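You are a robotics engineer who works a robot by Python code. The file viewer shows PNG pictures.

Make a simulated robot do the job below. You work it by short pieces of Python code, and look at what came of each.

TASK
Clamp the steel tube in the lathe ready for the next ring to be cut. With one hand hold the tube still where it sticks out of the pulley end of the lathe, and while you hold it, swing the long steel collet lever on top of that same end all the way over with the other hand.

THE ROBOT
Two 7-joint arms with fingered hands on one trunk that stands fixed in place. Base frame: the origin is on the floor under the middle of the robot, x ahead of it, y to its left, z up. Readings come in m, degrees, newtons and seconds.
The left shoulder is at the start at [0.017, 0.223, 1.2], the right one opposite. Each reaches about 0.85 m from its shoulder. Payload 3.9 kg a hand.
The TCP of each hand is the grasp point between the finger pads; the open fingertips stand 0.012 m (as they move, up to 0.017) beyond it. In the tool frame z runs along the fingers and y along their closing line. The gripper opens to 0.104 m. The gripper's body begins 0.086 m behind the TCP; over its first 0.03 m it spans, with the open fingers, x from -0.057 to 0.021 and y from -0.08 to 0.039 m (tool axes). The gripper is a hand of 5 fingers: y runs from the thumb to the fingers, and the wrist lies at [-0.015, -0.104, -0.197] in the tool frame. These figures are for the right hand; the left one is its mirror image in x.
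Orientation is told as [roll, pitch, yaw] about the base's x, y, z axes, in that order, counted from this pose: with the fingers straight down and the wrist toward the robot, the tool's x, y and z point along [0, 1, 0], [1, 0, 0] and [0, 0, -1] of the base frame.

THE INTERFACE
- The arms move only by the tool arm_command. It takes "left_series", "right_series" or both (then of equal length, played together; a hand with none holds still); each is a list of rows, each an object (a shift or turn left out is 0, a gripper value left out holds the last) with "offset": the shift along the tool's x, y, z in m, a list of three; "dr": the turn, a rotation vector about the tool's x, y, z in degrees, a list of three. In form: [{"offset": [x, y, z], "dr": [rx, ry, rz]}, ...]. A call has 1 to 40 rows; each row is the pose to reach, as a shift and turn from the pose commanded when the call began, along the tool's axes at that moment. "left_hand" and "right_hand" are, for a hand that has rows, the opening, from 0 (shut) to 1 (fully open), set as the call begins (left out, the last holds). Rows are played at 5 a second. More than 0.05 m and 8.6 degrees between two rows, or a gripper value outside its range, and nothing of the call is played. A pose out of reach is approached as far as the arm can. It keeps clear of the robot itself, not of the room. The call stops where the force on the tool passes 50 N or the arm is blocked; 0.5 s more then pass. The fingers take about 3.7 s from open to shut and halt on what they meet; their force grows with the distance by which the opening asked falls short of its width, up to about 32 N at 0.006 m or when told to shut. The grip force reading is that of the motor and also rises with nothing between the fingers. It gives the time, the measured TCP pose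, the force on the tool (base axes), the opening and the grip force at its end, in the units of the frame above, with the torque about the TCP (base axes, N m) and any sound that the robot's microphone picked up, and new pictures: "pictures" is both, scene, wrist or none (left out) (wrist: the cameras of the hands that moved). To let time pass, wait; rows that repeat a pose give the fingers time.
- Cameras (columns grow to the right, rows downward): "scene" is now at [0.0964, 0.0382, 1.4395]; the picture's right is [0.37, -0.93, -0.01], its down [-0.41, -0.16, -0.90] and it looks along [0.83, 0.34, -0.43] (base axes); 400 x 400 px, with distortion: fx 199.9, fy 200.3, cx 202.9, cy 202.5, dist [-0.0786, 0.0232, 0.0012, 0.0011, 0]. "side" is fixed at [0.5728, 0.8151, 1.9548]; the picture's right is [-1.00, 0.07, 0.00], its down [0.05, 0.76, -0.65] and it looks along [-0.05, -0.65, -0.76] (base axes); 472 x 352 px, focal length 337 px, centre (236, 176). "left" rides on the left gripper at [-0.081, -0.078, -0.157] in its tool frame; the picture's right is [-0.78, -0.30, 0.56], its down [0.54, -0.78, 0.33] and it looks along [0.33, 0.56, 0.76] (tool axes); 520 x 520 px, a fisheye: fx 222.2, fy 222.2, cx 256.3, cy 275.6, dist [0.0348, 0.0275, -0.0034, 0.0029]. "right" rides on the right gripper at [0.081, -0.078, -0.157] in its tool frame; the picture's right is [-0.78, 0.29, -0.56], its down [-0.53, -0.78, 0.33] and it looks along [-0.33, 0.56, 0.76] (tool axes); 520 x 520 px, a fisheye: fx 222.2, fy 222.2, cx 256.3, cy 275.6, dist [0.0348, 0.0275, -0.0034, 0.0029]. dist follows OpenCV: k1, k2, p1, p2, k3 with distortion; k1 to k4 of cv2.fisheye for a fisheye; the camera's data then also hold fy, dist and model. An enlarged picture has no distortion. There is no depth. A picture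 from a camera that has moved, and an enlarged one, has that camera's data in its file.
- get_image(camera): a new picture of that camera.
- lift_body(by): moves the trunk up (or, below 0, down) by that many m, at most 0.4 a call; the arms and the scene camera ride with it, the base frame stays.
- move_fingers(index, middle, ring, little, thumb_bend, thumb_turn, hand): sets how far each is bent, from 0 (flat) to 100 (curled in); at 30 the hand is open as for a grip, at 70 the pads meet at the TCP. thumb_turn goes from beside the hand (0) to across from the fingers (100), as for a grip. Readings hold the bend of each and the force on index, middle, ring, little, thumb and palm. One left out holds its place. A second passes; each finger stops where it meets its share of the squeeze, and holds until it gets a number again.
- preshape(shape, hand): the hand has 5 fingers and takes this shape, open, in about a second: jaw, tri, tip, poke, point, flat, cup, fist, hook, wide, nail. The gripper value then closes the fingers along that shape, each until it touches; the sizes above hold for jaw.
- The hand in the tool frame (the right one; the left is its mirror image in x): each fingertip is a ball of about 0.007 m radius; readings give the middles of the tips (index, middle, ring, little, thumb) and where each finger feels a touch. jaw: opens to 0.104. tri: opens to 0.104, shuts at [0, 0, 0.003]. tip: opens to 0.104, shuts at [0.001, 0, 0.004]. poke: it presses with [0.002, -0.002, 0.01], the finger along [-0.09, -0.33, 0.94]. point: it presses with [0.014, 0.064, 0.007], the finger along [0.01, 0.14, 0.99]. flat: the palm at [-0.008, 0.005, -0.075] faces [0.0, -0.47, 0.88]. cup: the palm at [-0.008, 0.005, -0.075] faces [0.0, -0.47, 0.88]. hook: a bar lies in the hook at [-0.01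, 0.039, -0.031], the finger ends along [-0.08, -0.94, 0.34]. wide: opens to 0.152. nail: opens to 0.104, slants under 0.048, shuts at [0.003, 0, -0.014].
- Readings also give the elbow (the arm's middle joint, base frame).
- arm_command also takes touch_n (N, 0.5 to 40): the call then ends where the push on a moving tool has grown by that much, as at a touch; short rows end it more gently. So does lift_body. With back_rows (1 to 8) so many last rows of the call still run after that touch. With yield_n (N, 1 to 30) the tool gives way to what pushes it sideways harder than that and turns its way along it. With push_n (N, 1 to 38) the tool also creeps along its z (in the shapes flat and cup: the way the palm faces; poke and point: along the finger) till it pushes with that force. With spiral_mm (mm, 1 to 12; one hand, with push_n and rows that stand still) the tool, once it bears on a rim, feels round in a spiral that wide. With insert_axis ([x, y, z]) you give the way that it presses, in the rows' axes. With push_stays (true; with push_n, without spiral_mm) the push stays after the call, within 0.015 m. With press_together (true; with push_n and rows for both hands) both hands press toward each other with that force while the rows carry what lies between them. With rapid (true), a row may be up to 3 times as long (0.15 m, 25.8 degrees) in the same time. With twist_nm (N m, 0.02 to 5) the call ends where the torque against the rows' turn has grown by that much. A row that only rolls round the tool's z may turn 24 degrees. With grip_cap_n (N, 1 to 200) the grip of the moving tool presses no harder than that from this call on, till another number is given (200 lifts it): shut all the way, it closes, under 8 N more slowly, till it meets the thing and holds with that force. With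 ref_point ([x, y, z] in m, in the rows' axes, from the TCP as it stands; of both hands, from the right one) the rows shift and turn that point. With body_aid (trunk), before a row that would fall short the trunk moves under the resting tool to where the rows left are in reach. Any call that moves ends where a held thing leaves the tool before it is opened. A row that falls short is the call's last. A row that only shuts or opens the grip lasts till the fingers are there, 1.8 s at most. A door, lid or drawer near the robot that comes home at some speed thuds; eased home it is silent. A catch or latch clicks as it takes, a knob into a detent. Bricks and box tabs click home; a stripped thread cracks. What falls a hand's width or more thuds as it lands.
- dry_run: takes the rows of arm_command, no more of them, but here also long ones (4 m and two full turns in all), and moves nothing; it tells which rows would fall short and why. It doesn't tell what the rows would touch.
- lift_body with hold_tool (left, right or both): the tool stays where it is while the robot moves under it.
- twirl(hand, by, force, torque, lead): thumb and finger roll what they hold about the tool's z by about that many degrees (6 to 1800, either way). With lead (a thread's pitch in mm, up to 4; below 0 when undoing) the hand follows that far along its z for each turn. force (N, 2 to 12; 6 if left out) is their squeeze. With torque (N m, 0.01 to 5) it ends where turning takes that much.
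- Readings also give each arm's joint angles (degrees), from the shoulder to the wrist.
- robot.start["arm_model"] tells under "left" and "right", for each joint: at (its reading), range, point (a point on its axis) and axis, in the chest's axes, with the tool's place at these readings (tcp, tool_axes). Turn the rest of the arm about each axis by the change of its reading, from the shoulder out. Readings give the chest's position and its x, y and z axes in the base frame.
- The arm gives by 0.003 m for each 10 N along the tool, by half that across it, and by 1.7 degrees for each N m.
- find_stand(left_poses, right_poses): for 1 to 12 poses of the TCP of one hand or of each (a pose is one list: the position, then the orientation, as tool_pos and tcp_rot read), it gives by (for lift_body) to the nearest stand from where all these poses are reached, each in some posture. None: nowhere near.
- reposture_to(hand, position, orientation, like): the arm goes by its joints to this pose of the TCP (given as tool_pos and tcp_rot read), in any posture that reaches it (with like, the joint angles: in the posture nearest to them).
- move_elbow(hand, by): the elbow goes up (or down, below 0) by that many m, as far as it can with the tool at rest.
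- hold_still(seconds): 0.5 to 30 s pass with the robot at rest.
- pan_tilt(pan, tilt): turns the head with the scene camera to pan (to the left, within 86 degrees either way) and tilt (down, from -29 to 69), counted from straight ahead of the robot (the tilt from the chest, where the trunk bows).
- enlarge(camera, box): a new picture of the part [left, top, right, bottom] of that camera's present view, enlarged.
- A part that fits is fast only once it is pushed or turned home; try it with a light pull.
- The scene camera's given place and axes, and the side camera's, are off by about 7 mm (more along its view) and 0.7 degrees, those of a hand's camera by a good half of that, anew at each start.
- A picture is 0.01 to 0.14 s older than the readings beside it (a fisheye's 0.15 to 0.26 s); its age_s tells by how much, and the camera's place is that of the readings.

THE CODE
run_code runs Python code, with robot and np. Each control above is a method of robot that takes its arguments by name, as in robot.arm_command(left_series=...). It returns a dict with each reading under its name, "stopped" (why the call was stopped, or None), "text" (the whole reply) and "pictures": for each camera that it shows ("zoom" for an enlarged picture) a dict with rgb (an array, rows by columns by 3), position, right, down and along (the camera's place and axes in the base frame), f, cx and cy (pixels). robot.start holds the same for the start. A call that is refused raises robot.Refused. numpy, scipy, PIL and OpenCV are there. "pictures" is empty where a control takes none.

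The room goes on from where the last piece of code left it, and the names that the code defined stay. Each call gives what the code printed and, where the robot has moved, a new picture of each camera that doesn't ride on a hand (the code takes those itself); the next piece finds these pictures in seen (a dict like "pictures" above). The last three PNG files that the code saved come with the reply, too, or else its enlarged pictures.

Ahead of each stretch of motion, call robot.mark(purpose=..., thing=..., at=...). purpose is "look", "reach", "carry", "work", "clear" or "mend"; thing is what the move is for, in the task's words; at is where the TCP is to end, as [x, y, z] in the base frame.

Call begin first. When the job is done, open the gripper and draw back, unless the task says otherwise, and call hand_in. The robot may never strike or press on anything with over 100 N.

Request:
begin()

```text
The code runs in /workdir/runs/start0.
clock: 0.0
left_tool_pos: [0.3735, 0.2264, 1.4391]
left_tcp_rot: [-0.1, 0.0, 0.1]
left_force: [-0.3, -0.5, -1.0]
left_moment: [-0.04, -0.04, 0.01]
left_opening: 0.1037
left_grip_force: 0.1
left_shape: jaw
left_bend: [30.0, 30.0, 30.0, 30.0, 30.0, 97.0]
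left_finger forces: [0.1, 0.0, 0.1, 0.1, 0.0, 0.0]
left_fingertips: [[-0.0057, 0.0581, 0.0022], [0.0112, 0.0595, 0.0044], [0.0278, 0.0599, -0.0001], [0.0432, 0.0573, -0.0189], [0.0002, -0.0589, 0.0012]]
left_joint angles: [141.9, 39.7, -74.9, 81.2, 97.5, -114.9, 44.6]
left_elbow: [0.1801, 0.4211, 1.4107]
right_tool_pos: [0.4651, -0.1662, 1.4386]
right_tcp_rot: [0.1, 0.0, -0.1]
right_force: [0.1, 0.6, 0.1]
right_moment: [0.02, 0.01, -0.06]
right_opening: 0.1038
right_grip_force: 0.0
right_shape: jaw
right_bend: [30.0, 30.0, 30.0, 30.0, 30.0, 97.0]
right_finger forces: [0.1, 0.0, 0.1, 0.0, 0.1, 0.0]
right_fingertips: [[0.0058, 0.0578, 0.0033], [-0.0119, 0.0592, 0.004], [-0.0279, 0.0591, -0.0004], [-0.0431, 0.0571, -0.0187], [-0.0001, -0.0592, 0.0023]]
right_joint angles: [135.7, 25.1, -75.0, 63.4, -92.2, 109.1, -141.1]
right_elbow: [0.2309, -0.3459, 1.4173]
trunk travel left (down, up): [-0.315, 0.076]
chest position: [-0.023, -0.0001, 1.2007]
chest axes: [[0.9997, 0.0, -0.0233], [0.0, 1.0, -0.0004], [0.0233, 0.0004, 0.9997]]
head pan, tilt: [21.9, 24.5]
at 0 s; pictures: scene, side
```

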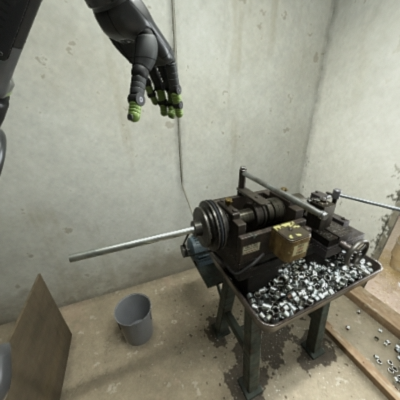

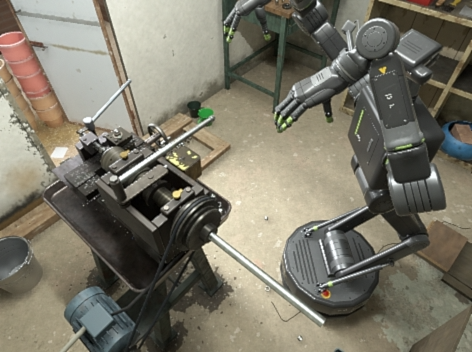

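```python
from PIL import Image
import cv2, json
print(robot.start.keys())
for k,v in robot.start['pictures'].items():
    print(k,{a:(b if a!='rgb' else b.shape) for a,b in v.items()})
print(robot.start['arm_model'])
z1=robot.enlarge(camera='scene',box=[180,140,350,310])
z2=robot.enlarge(camera='side',box=[80,100,240,260])
z3=robot.enlarge(camera='side',box=[170,180,340,350])
for i,z in enumerate([z1,z2,z3]):
    v=z['pictures']['zoom']
    print({a:(b if a!='rgb' else b.shape) for a,b in v.items()})
    Image.fromarray(v['rgb']).save(f'z{i}.png')
```

```text
dict_keys(['stopped', 'text', 'clock', 'left_tool_pos', 'left_tcp_rot', 'left_force', 'left_moment', 'left_opening', 'left_grip_force', 'left_shape', 'left_bend', 'left_finger forces', 'left_fingertips', 'left_joint angles', 'left_elbow', 'right_tool_pos', 'right_tcp_rot', 'right_force', 'right_moment', 'right_opening', 'right_grip_force', 'right_shape', 'right_bend', 'right_finger forces', 'right_fingertips', 'right_joint angles', 'right_elbow', 'trunk travel left (down, up)', 'chest position', 'chest axes', 'head pan, tilt', 'pictures', 'arm_model'])
scene {'position': array([0.0964, 0.0382, 1.4395]), 'right': array([ 0.3729, -0.9278, -0.0083]), 'down': array([-0.4062, -0.1552, -0.9005]), 'along': array([ 0.8342,  0.3392, -0.4348]), 'f': 199.9, 'cx': 202.9, 'cy': 202.5, 'fy': 200.3, 'dist': array([-0.0786,  0.0232,  0.0012,  0.0011,  0.    ]), 'model': 'radial', 'age_s': 0.031, 'rgb': (400, 400, 3)}
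right {'position': array([ 0.3881, -0.0845,  1.596 ]), 'right': array([ 0.2941, -0.7766,  0.5571]), 'down': array([-0.7774, -0.5335, -0.3332]), 'along': array([ 0.556 , -0.335 , -0.7607]), 'f': 222.2, 'cx': 256.3, 'cy': 275.6, 'fy': 222.2, 'dist': array([ 0.0348,  0.0275, -0.0034,  0.0029]), 'model': 'fisheye', 'age_s': 0.173, 'rgb': (520, 520, 3)}
left {'position': array([0.2973, 0.1447, 1.5964]), 'right': array([-0.295 , -0.7775, -0.5554]), 'down': array([-0.7783,  0.5327, -0.3325]), 'along': array([ 0.5544,  0.3343, -0.7622]), 'f': 222.2, 'cx': 256.3, 'cy': 275.6, 'fy': 222.2, 'dist': array([ 0.0348,  0.0275, -0.0034,  0.0029]), 'model': 'fisheye', 'age_s': 0.224, 'rgb': (520, 520, 3)}
side {'position': array([0.5728, 0.8151, 1.9548]), 'right': array([-0.9974,  0.0714,  0.    ]), 'down': array([ 0.0543,  0.759 , -0.6488]), 'along': array([-0.0463, -0.6471, -0.761 ]), 'f': 337.3, 'cx': 236.0, 'cy': 176.0, 'age_s': 0.09, 'rgb': (352, 472, 3)}
{'left': {'at': [141.85, 39.75, -74.89, 81.22, 97.47, -114.87, 44.64], 'range': [[-66.0, 170.0], [-23.0, 147.0], [-147.0, 147.0], [2.0, 144.0], [-164.0, 164.0], [-115.0, 115.0], [-172.0, 172.0]], 'point': [[0.0391, 0.153, 0.0007], [0.0391, 0.2226, 0.0007], [0.0857, 0.2854, 0.0602], [0.198, 0.4171, 0.2119], [0.2307, 0.3704, 0.2926], [0.2813, 0.2396, 0.443], [0.3154, 0.2396, 0.3998]], 'axis': [[0.0, -1.0, -0.0004], [-0.7869, -0.0003, 0.6171], [-0.4745, -0.6392, -0.6053], [0.8625, -0.2002, -0.4647], [-0.2462, 0.6363, -0.7311], [-0.5504, -0.7127, -0.4349], [-0.6202, 0.0003, 0.7844]], 'slides': [False, False, False, False, False, False, False], 'tcp': [0.3903, 0.2244, 0.2482], 'tool_axes': [[-0.0011, 1.0, -0.0012], [0.9997, 0.0011, 0.0232], [0.0232, -0.0012, -0.9997]]}, 'right': {'at': [135.66, 25.1, -74.99, 63.41, -92.15, 109.11, -141.12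], 'range': [[-66.0, 170.0], [-23.0, 147.0], [-147.0, 147.0], [2.0, 144.0], [-164.0, 164.0], [-115.0, 115.0], [-172.0, 172.0]], 'point': [[0.0391, -0.154, 0.0005], [0.0391, -0.2235, 0.0005], [0.1012, -0.2653, 0.0642], [0.2483, -0.3451, 0.2223], [0.2948, -0.3033, 0.2987], [0.3716, -0.1815, 0.4456], [0.4058, -0.1815, 0.4025]], 'axis': [[0.0, -1.0, -0.0004], [0.7157, 0.0003, -0.6984], [0.6325, -0.4245, 0.6479], [-0.768, -0.2347, 0.5959], [0.3733, 0.592, 0.7143], [-0.4912, 0.7793, -0.3891], [0.6214, 0.0005, -0.7835]], 'slides': [False, False, False, False, False, False, False], 'tcp': [0.4809, -0.1664, 0.251], 'tool_axes': [[0.0008, 1.0, 0.0013], [0.9997, -0.0008, 0.0248], [0.0248, 0.0012, -0.9997]]}}
{'position': array([0.0964, 0.0382, 1.4395]), 'right': array([ 0.3729, -0.9278, -0.0083]), 'down': array([-0.4062, -0.1552, -0.9005]), 'along': array([ 0.8342,  0.3392, -0.4348]), 'f': 449.2, 'cx': 52.7, 'cy': 146.8, 'age_s': 0.031, 'rgb': (400, 400, 3)}
{'position': array([0.5728, 0.8151, 1.9548]), 'right': array([-0.9974,  0.0714,  0.    ]), 'down': array([ 0.0543,  0.759 , -0.6488]), 'along': array([-0.0463, -0.6471, -0.761 ]), 'f': 742.0, 'cx': 403.2, 'cy': 167.2, 'age_s': 0.09, 'rgb': (352, 472, 3)}
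{'position': array([0.5728, 0.8151, 1.9548]), 'right': array([-0.9974,  0.0714,  0.    ]), 'down': array([ 0.0543,  0.759 , -0.6488]), 'along': array([-0.0463, -0.6471, -0.761 ]), 'f': 698.4, 'cx': 196.7, 'cy': -8.3, 'age_s': 0.09, 'rgb': (352, 472, 3)}
at 0 s; pictures: z0.png, z1.png, z2.png
```

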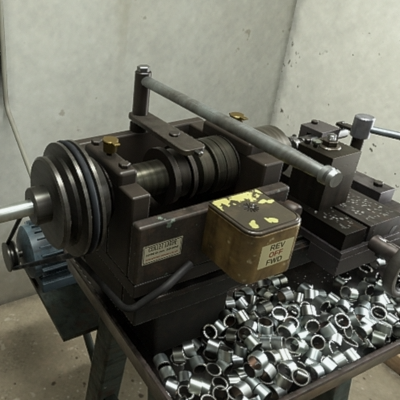

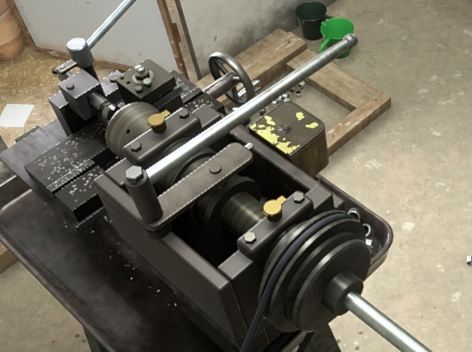

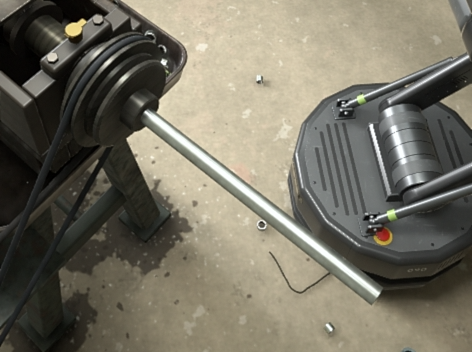

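```python
P0=robot.start['pictures']
def up(v,name,s=2):
    im=Image.fromarray(v['rgb']); im=im.resize((im.width*s,im.height*s),Image.LANCZOS); im.save(name)
up(P0['left'],'l.png'); up(P0['right'],'r.png')
za=robot.enlarge(camera='side',box=[100,140,190,210])['pictures']['zoom']
up(za,'za.png')
```

```text
at 0 s; pictures: l.png, r.png, za.png
```

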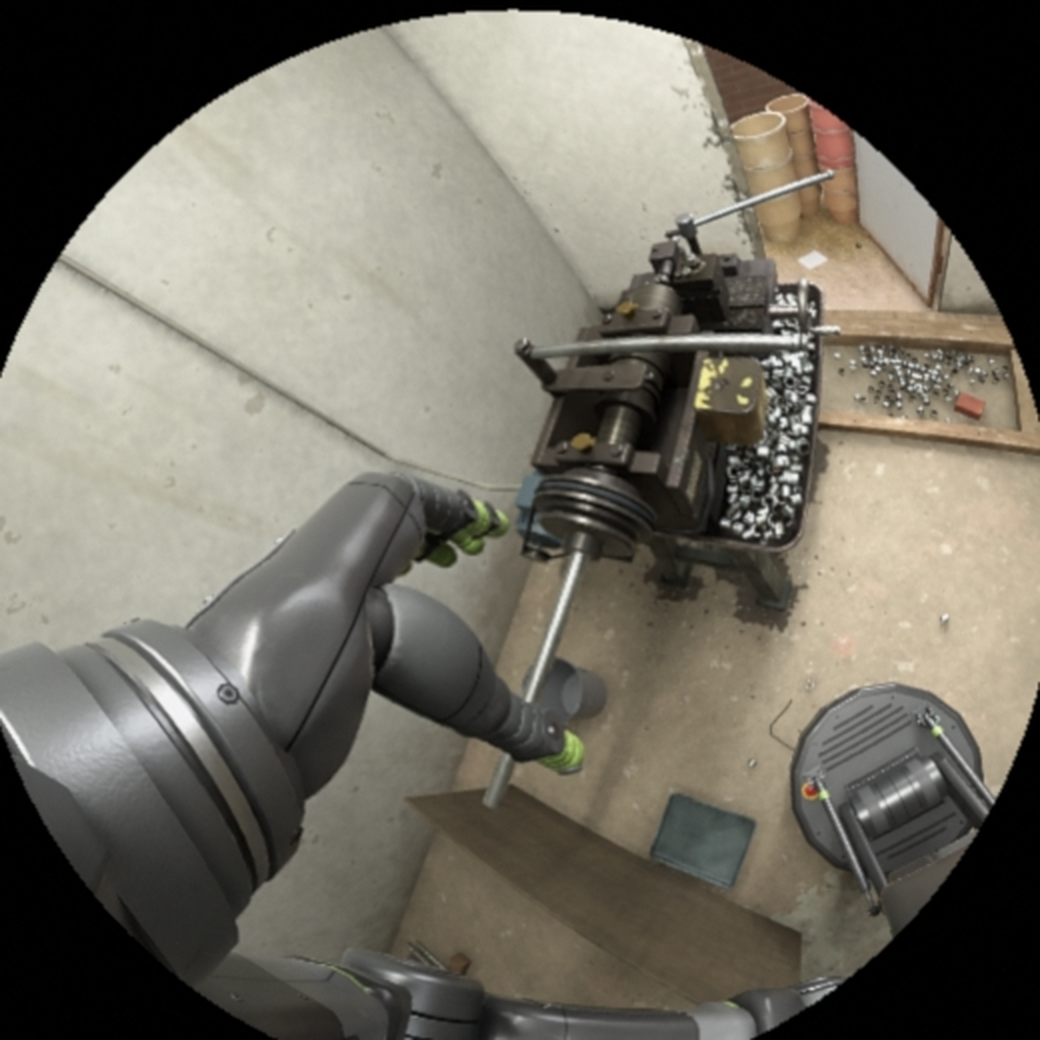

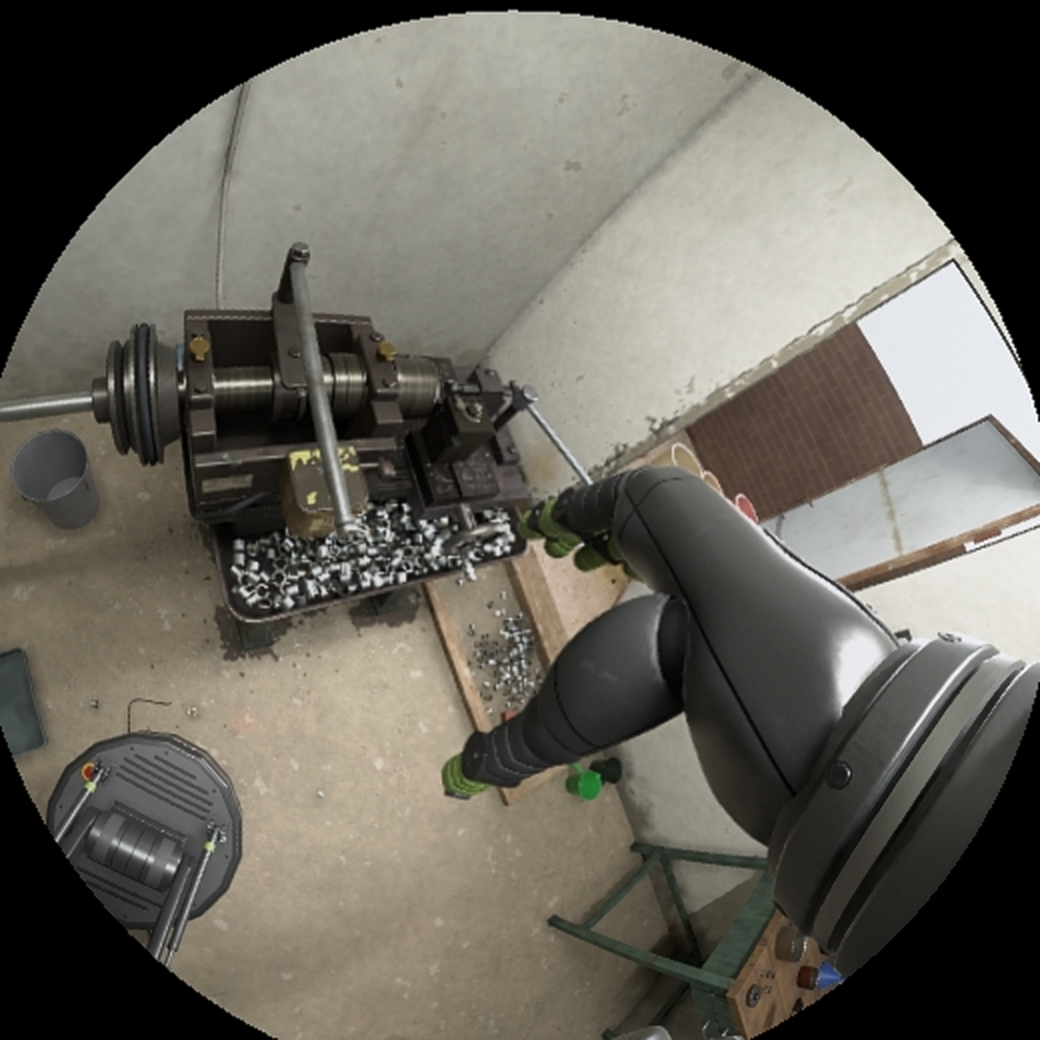

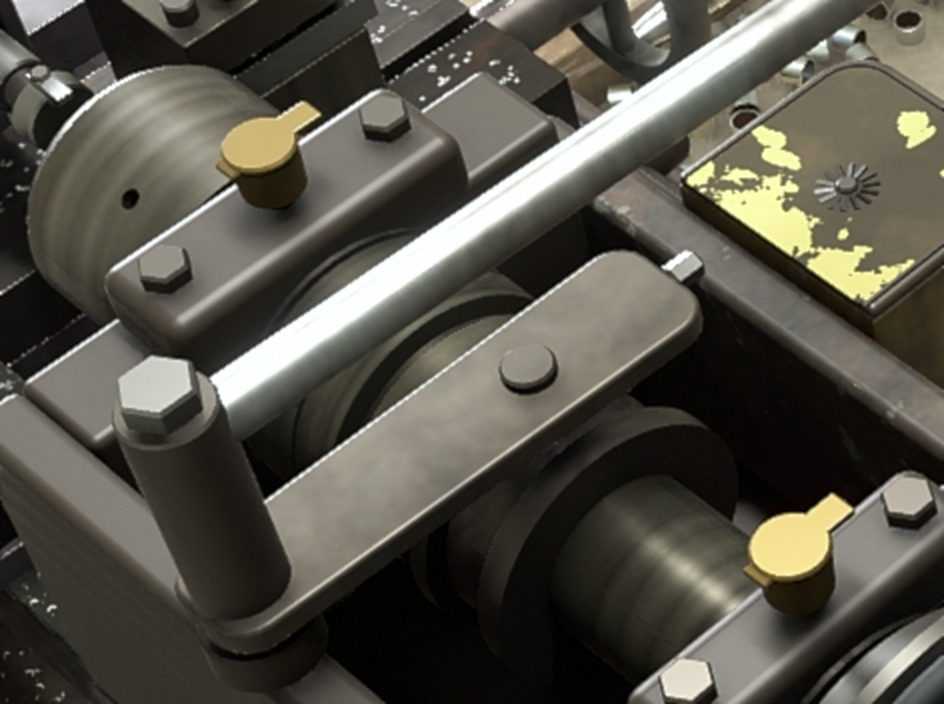

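```python
def ray(c,u,v):
    fy=c.get('fy',c['f'])
    K=np.array([[c['f'],0,c['cx']],[0,fy,c['cy']],[0,0,1.]])
    p=np.array([[[u,v]]],float)
    if c.get('model')=='fisheye':
        xd=np.array([(u-c['cx'])/c['f'],(v-c['cy'])/fy]); rd=np.linalg.norm(xd); k=c['dist']; th=rd
        for _ in range(50):
            f=th*(1+k[0]*th**2+k[1]*th**4+k[2]*th**6+k[3]*th**8)-rd
            th-=f/(1+3*k[0]*th**2+5*k[1]*th**4+7*k[2]*th**6+9*k[3]*th**8)
        d=np.r_[xd/rd*np.sin(th),np.cos(th)]
    elif c.get('model')=='radial':
        x=cv2.undistortPoints(p,K,np.array(c['dist']))[0,0]; d=np.r_[x,1]
    else:
        d=np.array([(u-c['cx'])/c['f'],(v-c['cy'])/fy,1])
    w=d[0]*np.array(c['right'])+d[1]*np.array(c['down'])+d[2]*np.array(c['along'])
    return np.array(c['position']),w/np.linalg.norm(w)
def proj(c,P):
    q=np.array(P)-c['position']; x,y,z=q@c['right'],q@c['down'],q@c['along']
    fy=c.get('fy',c['f'])
    if c.get('model')=='fisheye':
        r=np.hypot(x,y); th=np.arctan2(r,z); k=c['dist']; td=th*(1+k[0]*th**2+k[1]*th**4+k[2]*th**6+k[3]*th**8)
        a,b=x/r*td,y/r*td
    elif c.get('model')=='radial':
        a,b=x/z,y/z; r2=a*a+b*b; k1,k2,p1,p2,k3=c['dist']; s=1+k1*r2+k2*r2*r2+k3*r2**3
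        a,b=a*s+2*p1*a*b+p2*(r2+2*a*a), b*s+p1*(r2+2*b*b)+2*p2*a*b
    else: a,b=x/z,y/z
    return np.array([c['cx']+c['f']*a,c['cy']+fy*b])
def tri(obs):
    A=np.zeros((3,3));b=np.zeros(3);rs=[ray(*o) for o in obs]
    for o,d in rs:
        M=np.eye(3)-np.outer(d,d);A+=M;b+=M@o
    P=np.linalg.solve(A,b)
    return P,[round(float(np.linalg.norm(np.cross(P-o,d))),4) for o,d in rs]
Z1,Z2,Z3=[z['pictures']['zoom'] for z in (z1,z2,z3)]
L,R_,S,SD=P0['left'],P0['right'],P0['scene'],P0['side']
np.set_printoptions(precision=4,suppress=True)
pts={
'pivot_top':[(Z1,143,68),(Z2,134,173),(L,523/2,346/2),(R_,300/2,249/2)],
'lever_end':[(Z1,333,178),(Z2,352,40),(L,806/2,342/2),(R_,349/2,530/2)],
'tube_in':[(Z1,31,208),(Z3,146,115),(L,580/2,549/2),(R_,95/2,403/2)],
'tube_end':[(S,70,259),(Z3,378,296),(L,491/2,804/2)],
'oil1':[(Z1,110,141),(Z2,273,207),(L,582/2,441/2),(R_,199/2,346/2)],
'oil2':[(Z1,236,115),(Z2,156,119),(L,625/2,308/2),(R_,385/2,348/2)],
}
W={}
for k,o in pts.items():
    W[k],e=tri(o);print(k,W[k],e)
def zoom_at(cam,P,h):
    c=P0[cam];u,v=proj(c,P)
    return robot.enlarge(camera=cam,box=[int(u-h),int(v-h),int(u+h),int(v+h)])['pictures']['zoom']
zr=robot.enlarge(camera='right',box=[85,110,225,250])['pictures']['zoom'];up(zr,'zr.png')
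zr2=robot.enlarge(camera='right',box=[185,160,275,250])['pictures']['zoom'];up(zr2,'zr2.png')
zl=robot.enlarge(camera='left',box=[245,110,425,290])['pictures']['zoom'];up(zl,'zl.png')
```

```text
pivot_top [0.8708 0.1801 1.2212] [0.0016, 0.0046, 0.0036, 0.0049]
lever_end [ 0.5878 -0.0859  1.2042] [0.0061, 0.0016, 0.0035, 0.0037]
tube_in [0.6091 0.2835 1.0646] [0.0009, 0.004, 0.0112, 0.0094]
tube_end [0.3408 0.5544 1.0589] [0.0073, 0.0108, 0.004]
oil1 [0.7037 0.1906 1.1512] [0.002, 0.002, 0.0038, 0.0043]
oil2 [0.8849 0.0149 1.1513] [0.0027, 0.0043, 0.0022, 0.0037]
at 0 s; pictures: zr.png, zr2.png, zl.png
```

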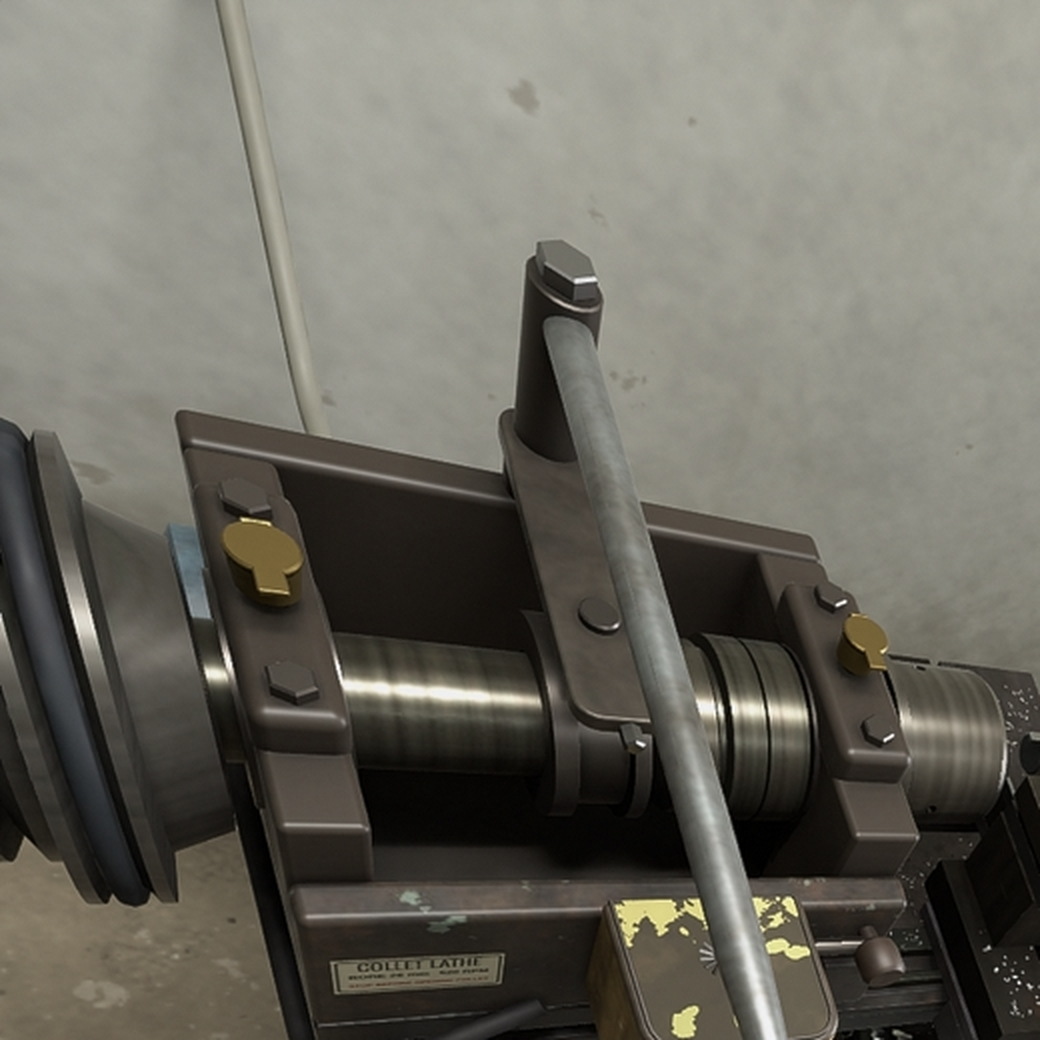

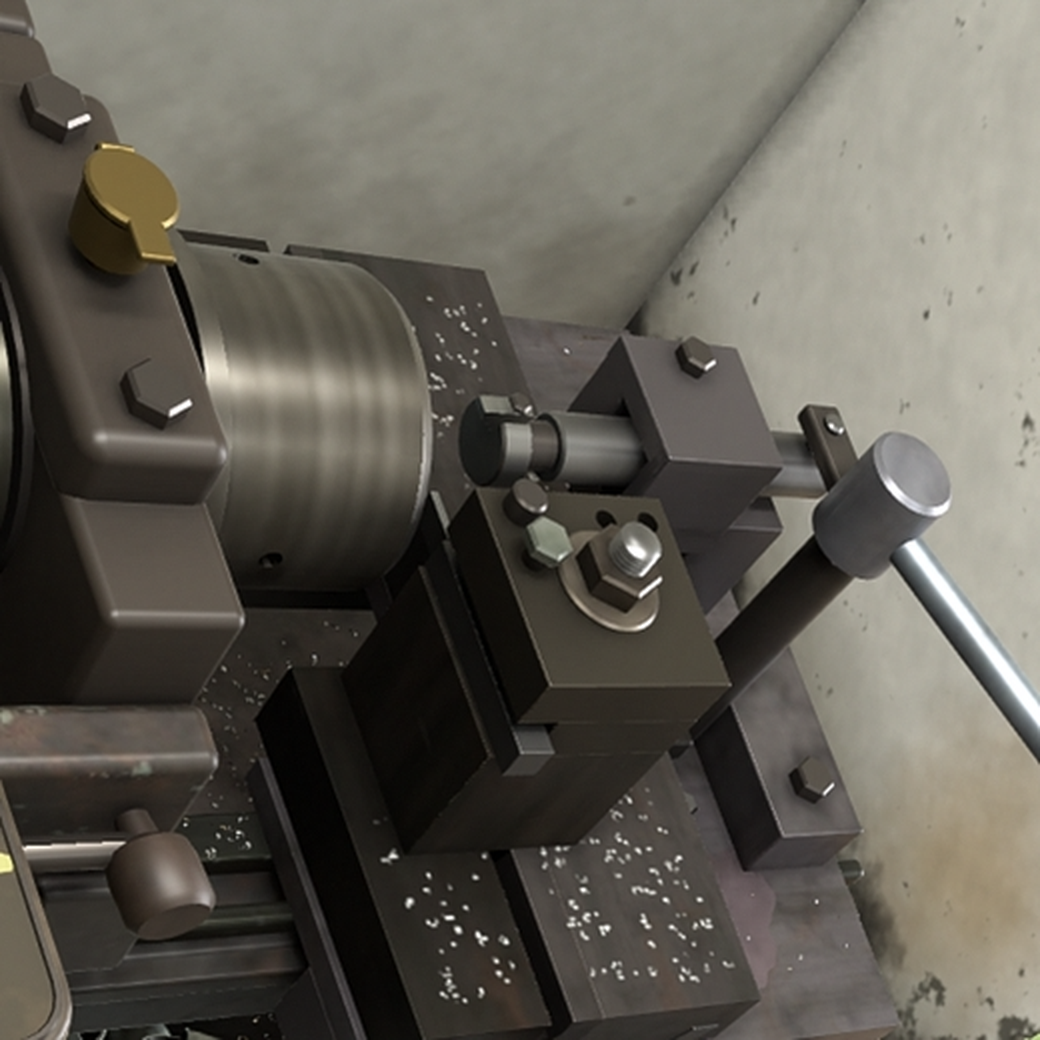

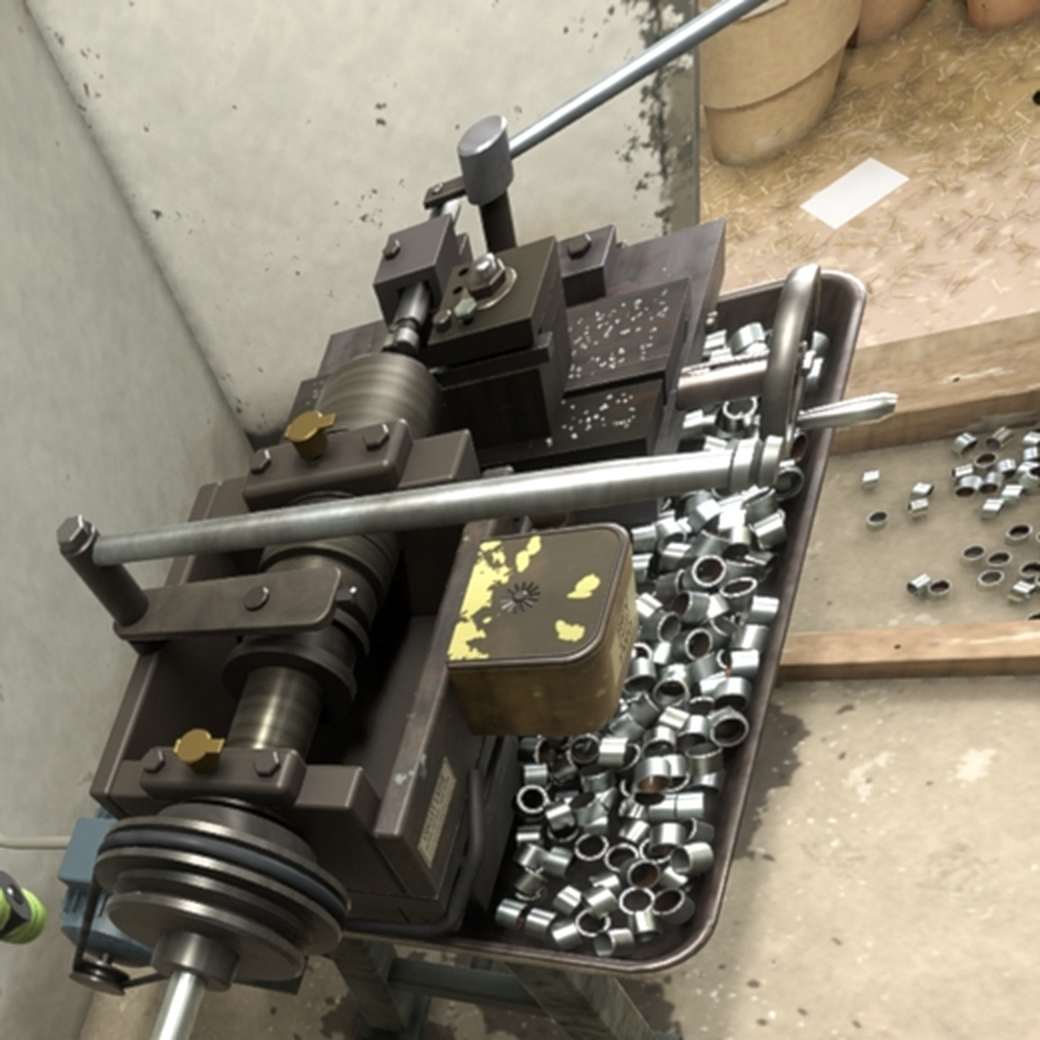

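```python
zb=robot.enlarge(camera='right',box=[130,160,195,225])['pictures']['zoom'];up(zb,'zb.png')
zc=robot.enlarge(camera='scene',box=[235,175,295,235])['pictures']['zoom'];up(zc,'zc.png')
zd=robot.enlarge(camera='side',box=[75,115,145,170])['pictures']['zoom'];up(zd,'zd.png')
```

```text
at 0 s; pictures: zb.png, zc.png, zd.png
```

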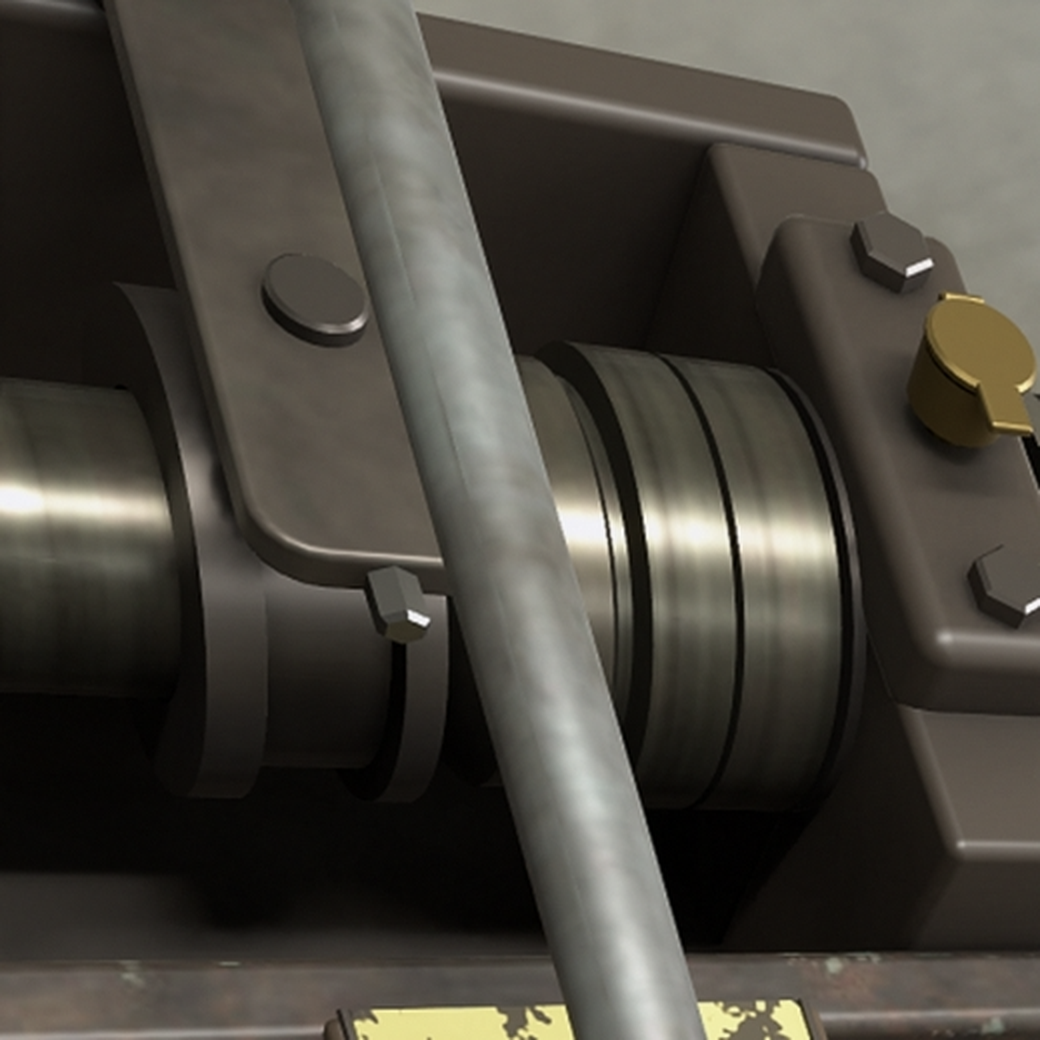

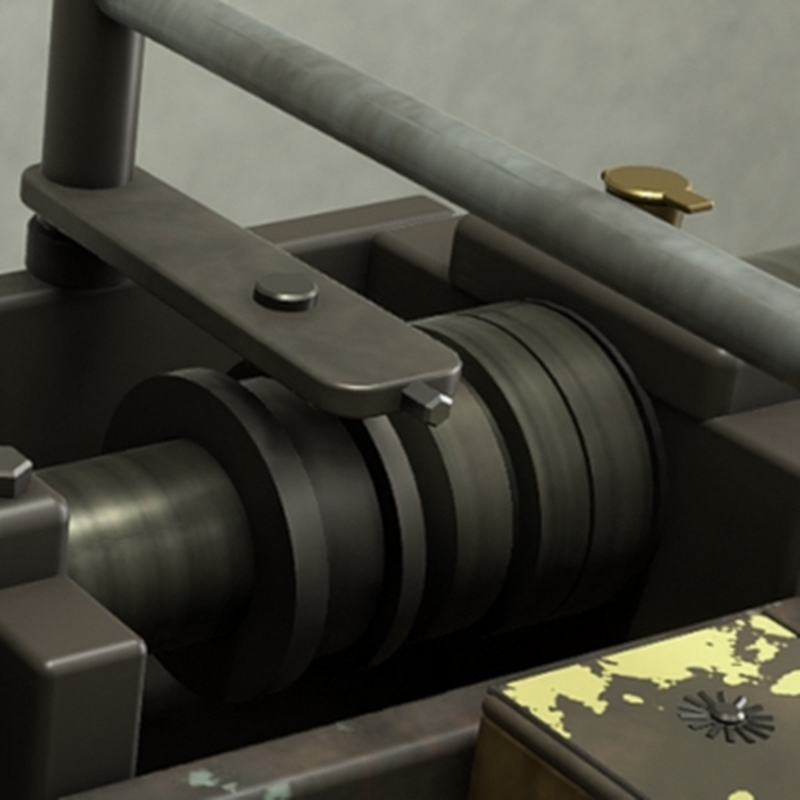

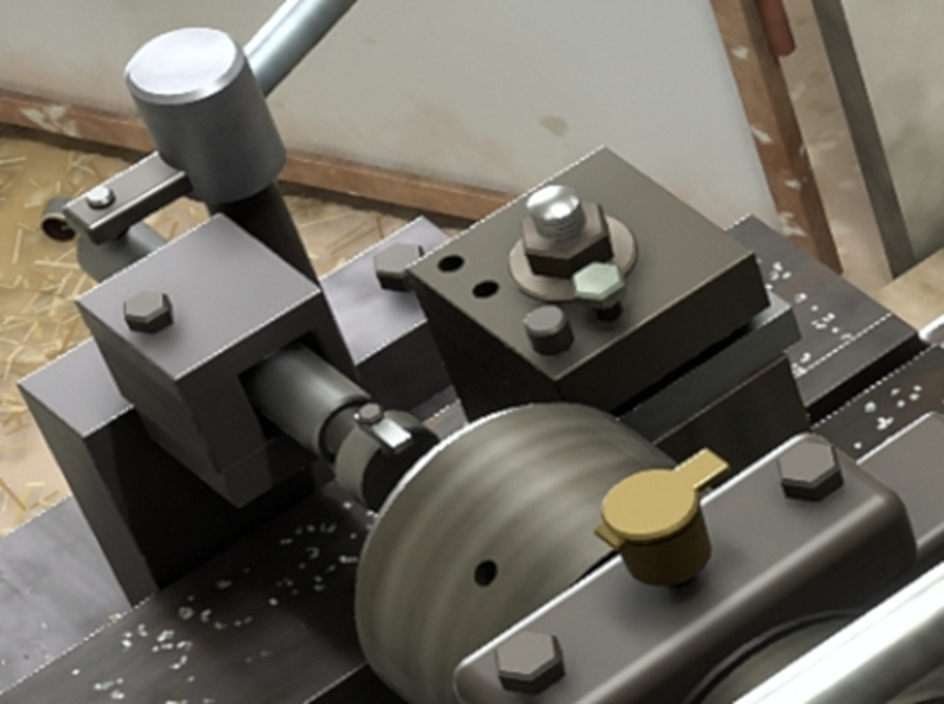

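```python
ze=robot.enlarge(camera='scene',box=[215,155,305,245])['pictures']['zoom'];up(ze,'ze.png')
zf=robot.enlarge(camera='scene',box=[290,175,360,245])['pictures']['zoom'];up(zf,'zf.png')
zg=robot.enlarge(camera='right',box=[135,210,215,290])['pictures']['zoom'];up(zg,'zg.png')
```

```text
at 0 s; pictures: ze.png, zf.png, zg.png
```

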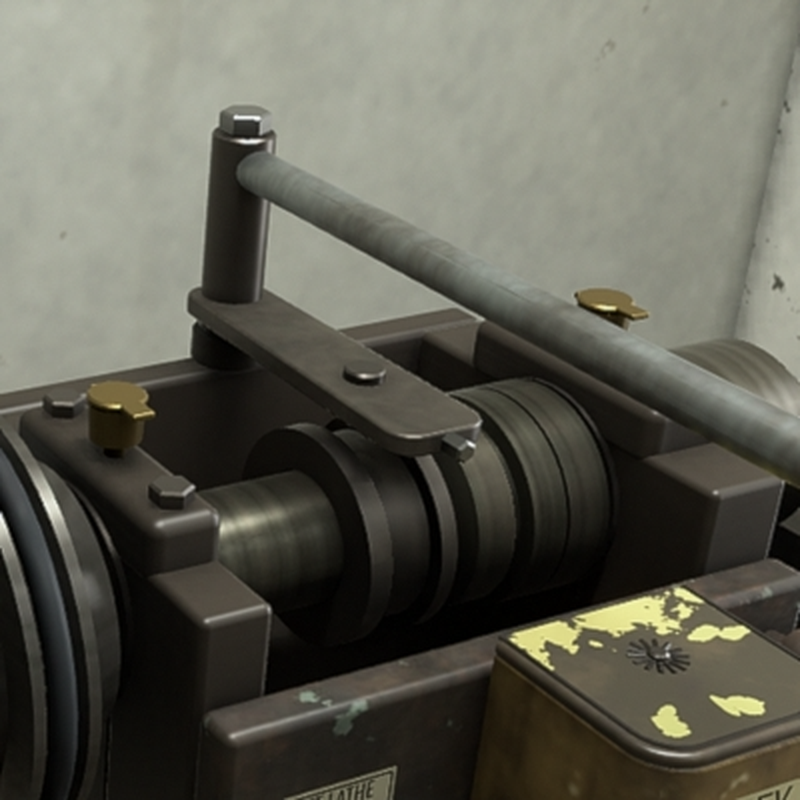

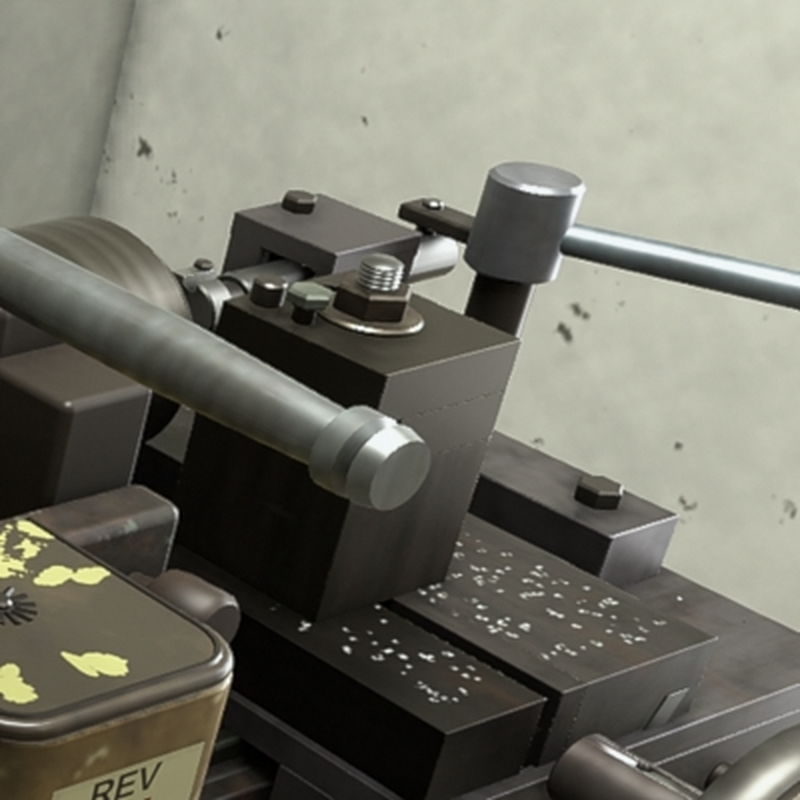

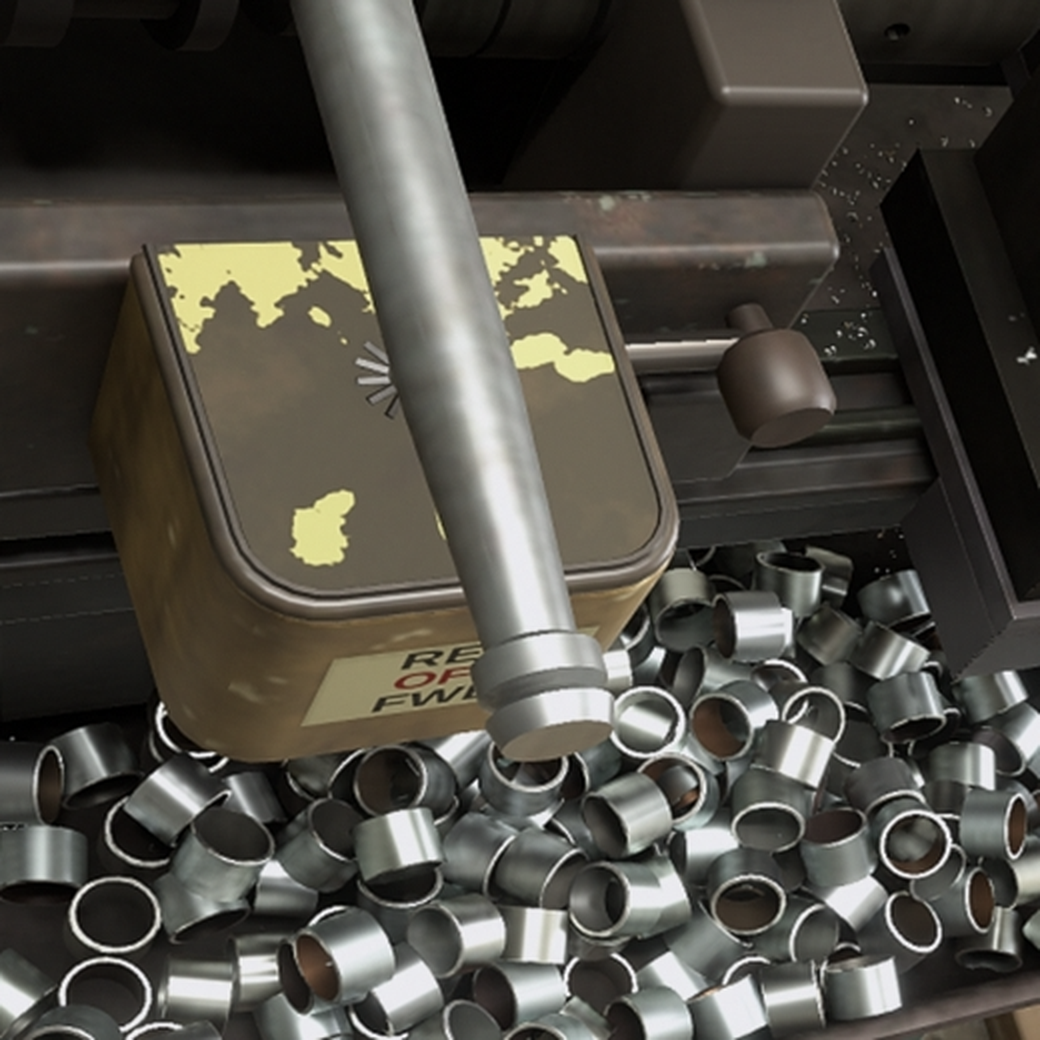

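```python
zh=robot.enlarge(camera='scene',box=[60,170,210,320])['pictures']['zoom'];up(zh,'zh.png')
zi=robot.enlarge(camera='side',box=[165,100,235,155])['pictures']['zoom'];up(zi,'zi.png')
zj=robot.enlarge(camera='left',box=[190,255,350,415])['pictures']['zoom'];up(zj,'zj.png')
```

```text
at 0 s; pictures: zh.png, zi.png, zj.png
```

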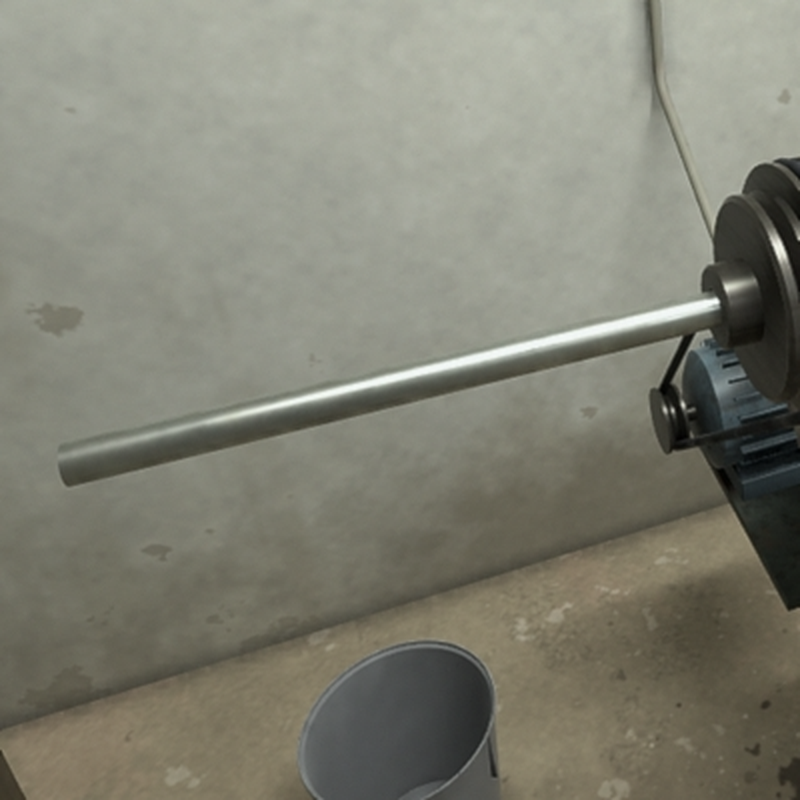

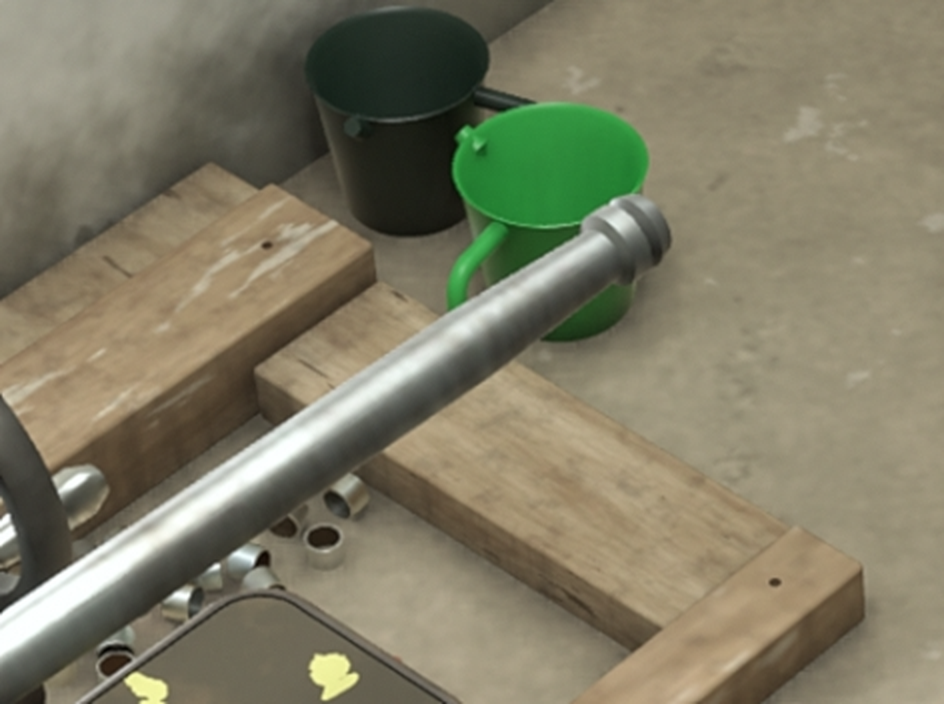

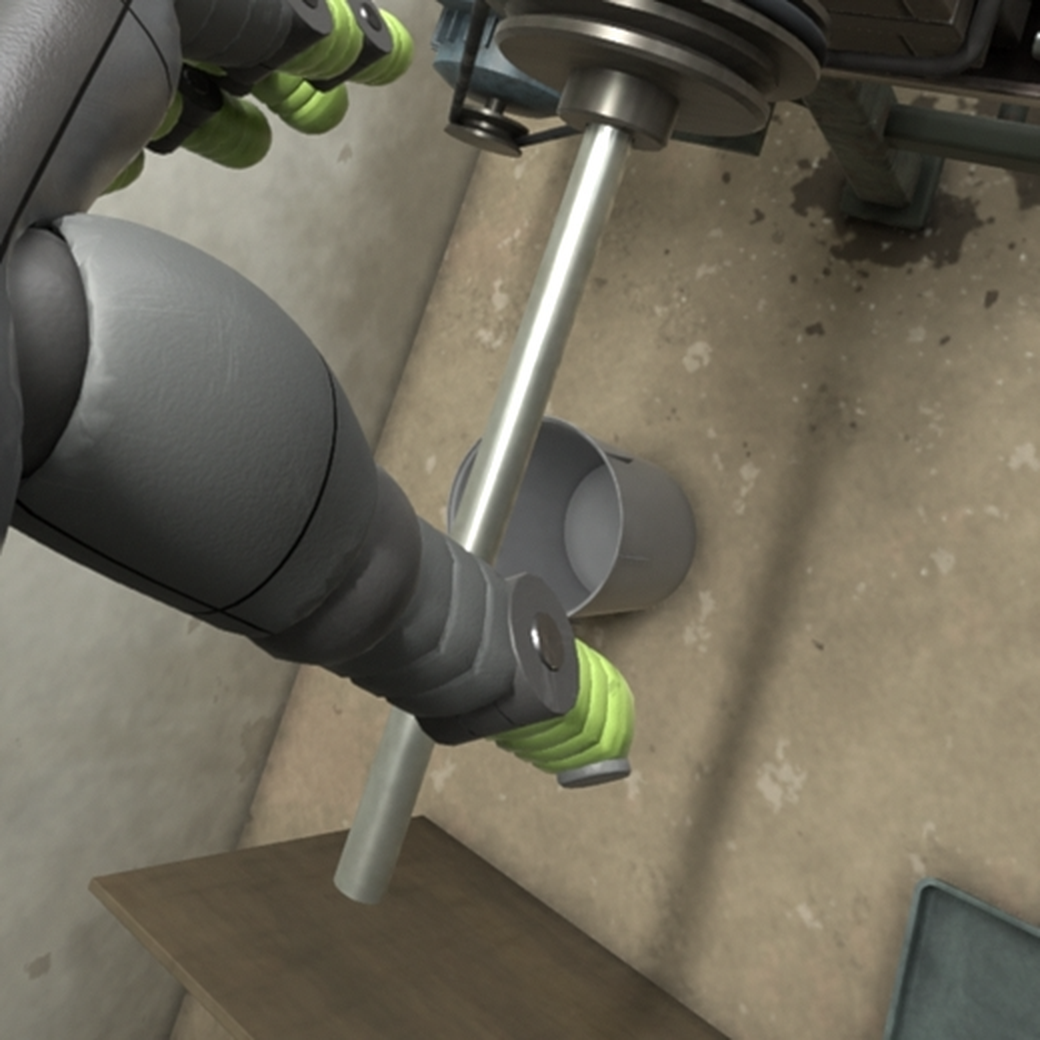

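```python
zk=robot.enlarge(camera='side',box=[195,222,340,332])['pictures']['zoom'];up(zk,'zk.png')
zm=robot.enlarge(camera='right',box=[0,165,80,245])['pictures']['zoom'];up(zm,'zm.png')
for z in (zm,zj,zr): print({a:(b if a!='rgb' else b.shape) for a,b in z.items()})
```

```text
{'position': array([ 0.3881, -0.0845,  1.596 ]), 'right': array([ 0.2941, -0.7766,  0.5571]), 'down': array([-0.7774, -0.5335, -0.3332]), 'along': array([ 0.556 , -0.335 , -0.7607]), 'f': 263.3, 'cx': 564.5, 'cy': 564.5, 'age_s': 0.173, 'rgb': (520, 520, 3)}
{'position': array([0.2973, 0.1447, 1.5964]), 'right': array([-0.295 , -0.7775, -0.5554]), 'down': array([-0.7783,  0.5327, -0.3325]), 'along': array([ 0.5544,  0.3343, -0.7622]), 'f': 609.7, 'cx': 211.4, 'cy': 60.4, 'age_s': 0.224, 'rgb': (520, 520, 3)}
{'position': array([ 0.3881, -0.0845,  1.596 ]), 'right': array([ 0.2941, -0.7766,  0.5571]), 'down': array([-0.7774, -0.5335, -0.3332]), 'along': array([ 0.556 , -0.335 , -0.7607]), 'f': 520.7, 'cx': 594.0, 'cy': 577.3, 'age_s': 0.173, 'rgb': (520, 520, 3)}
at 0 s; pictures: zk.png, zm.png
```

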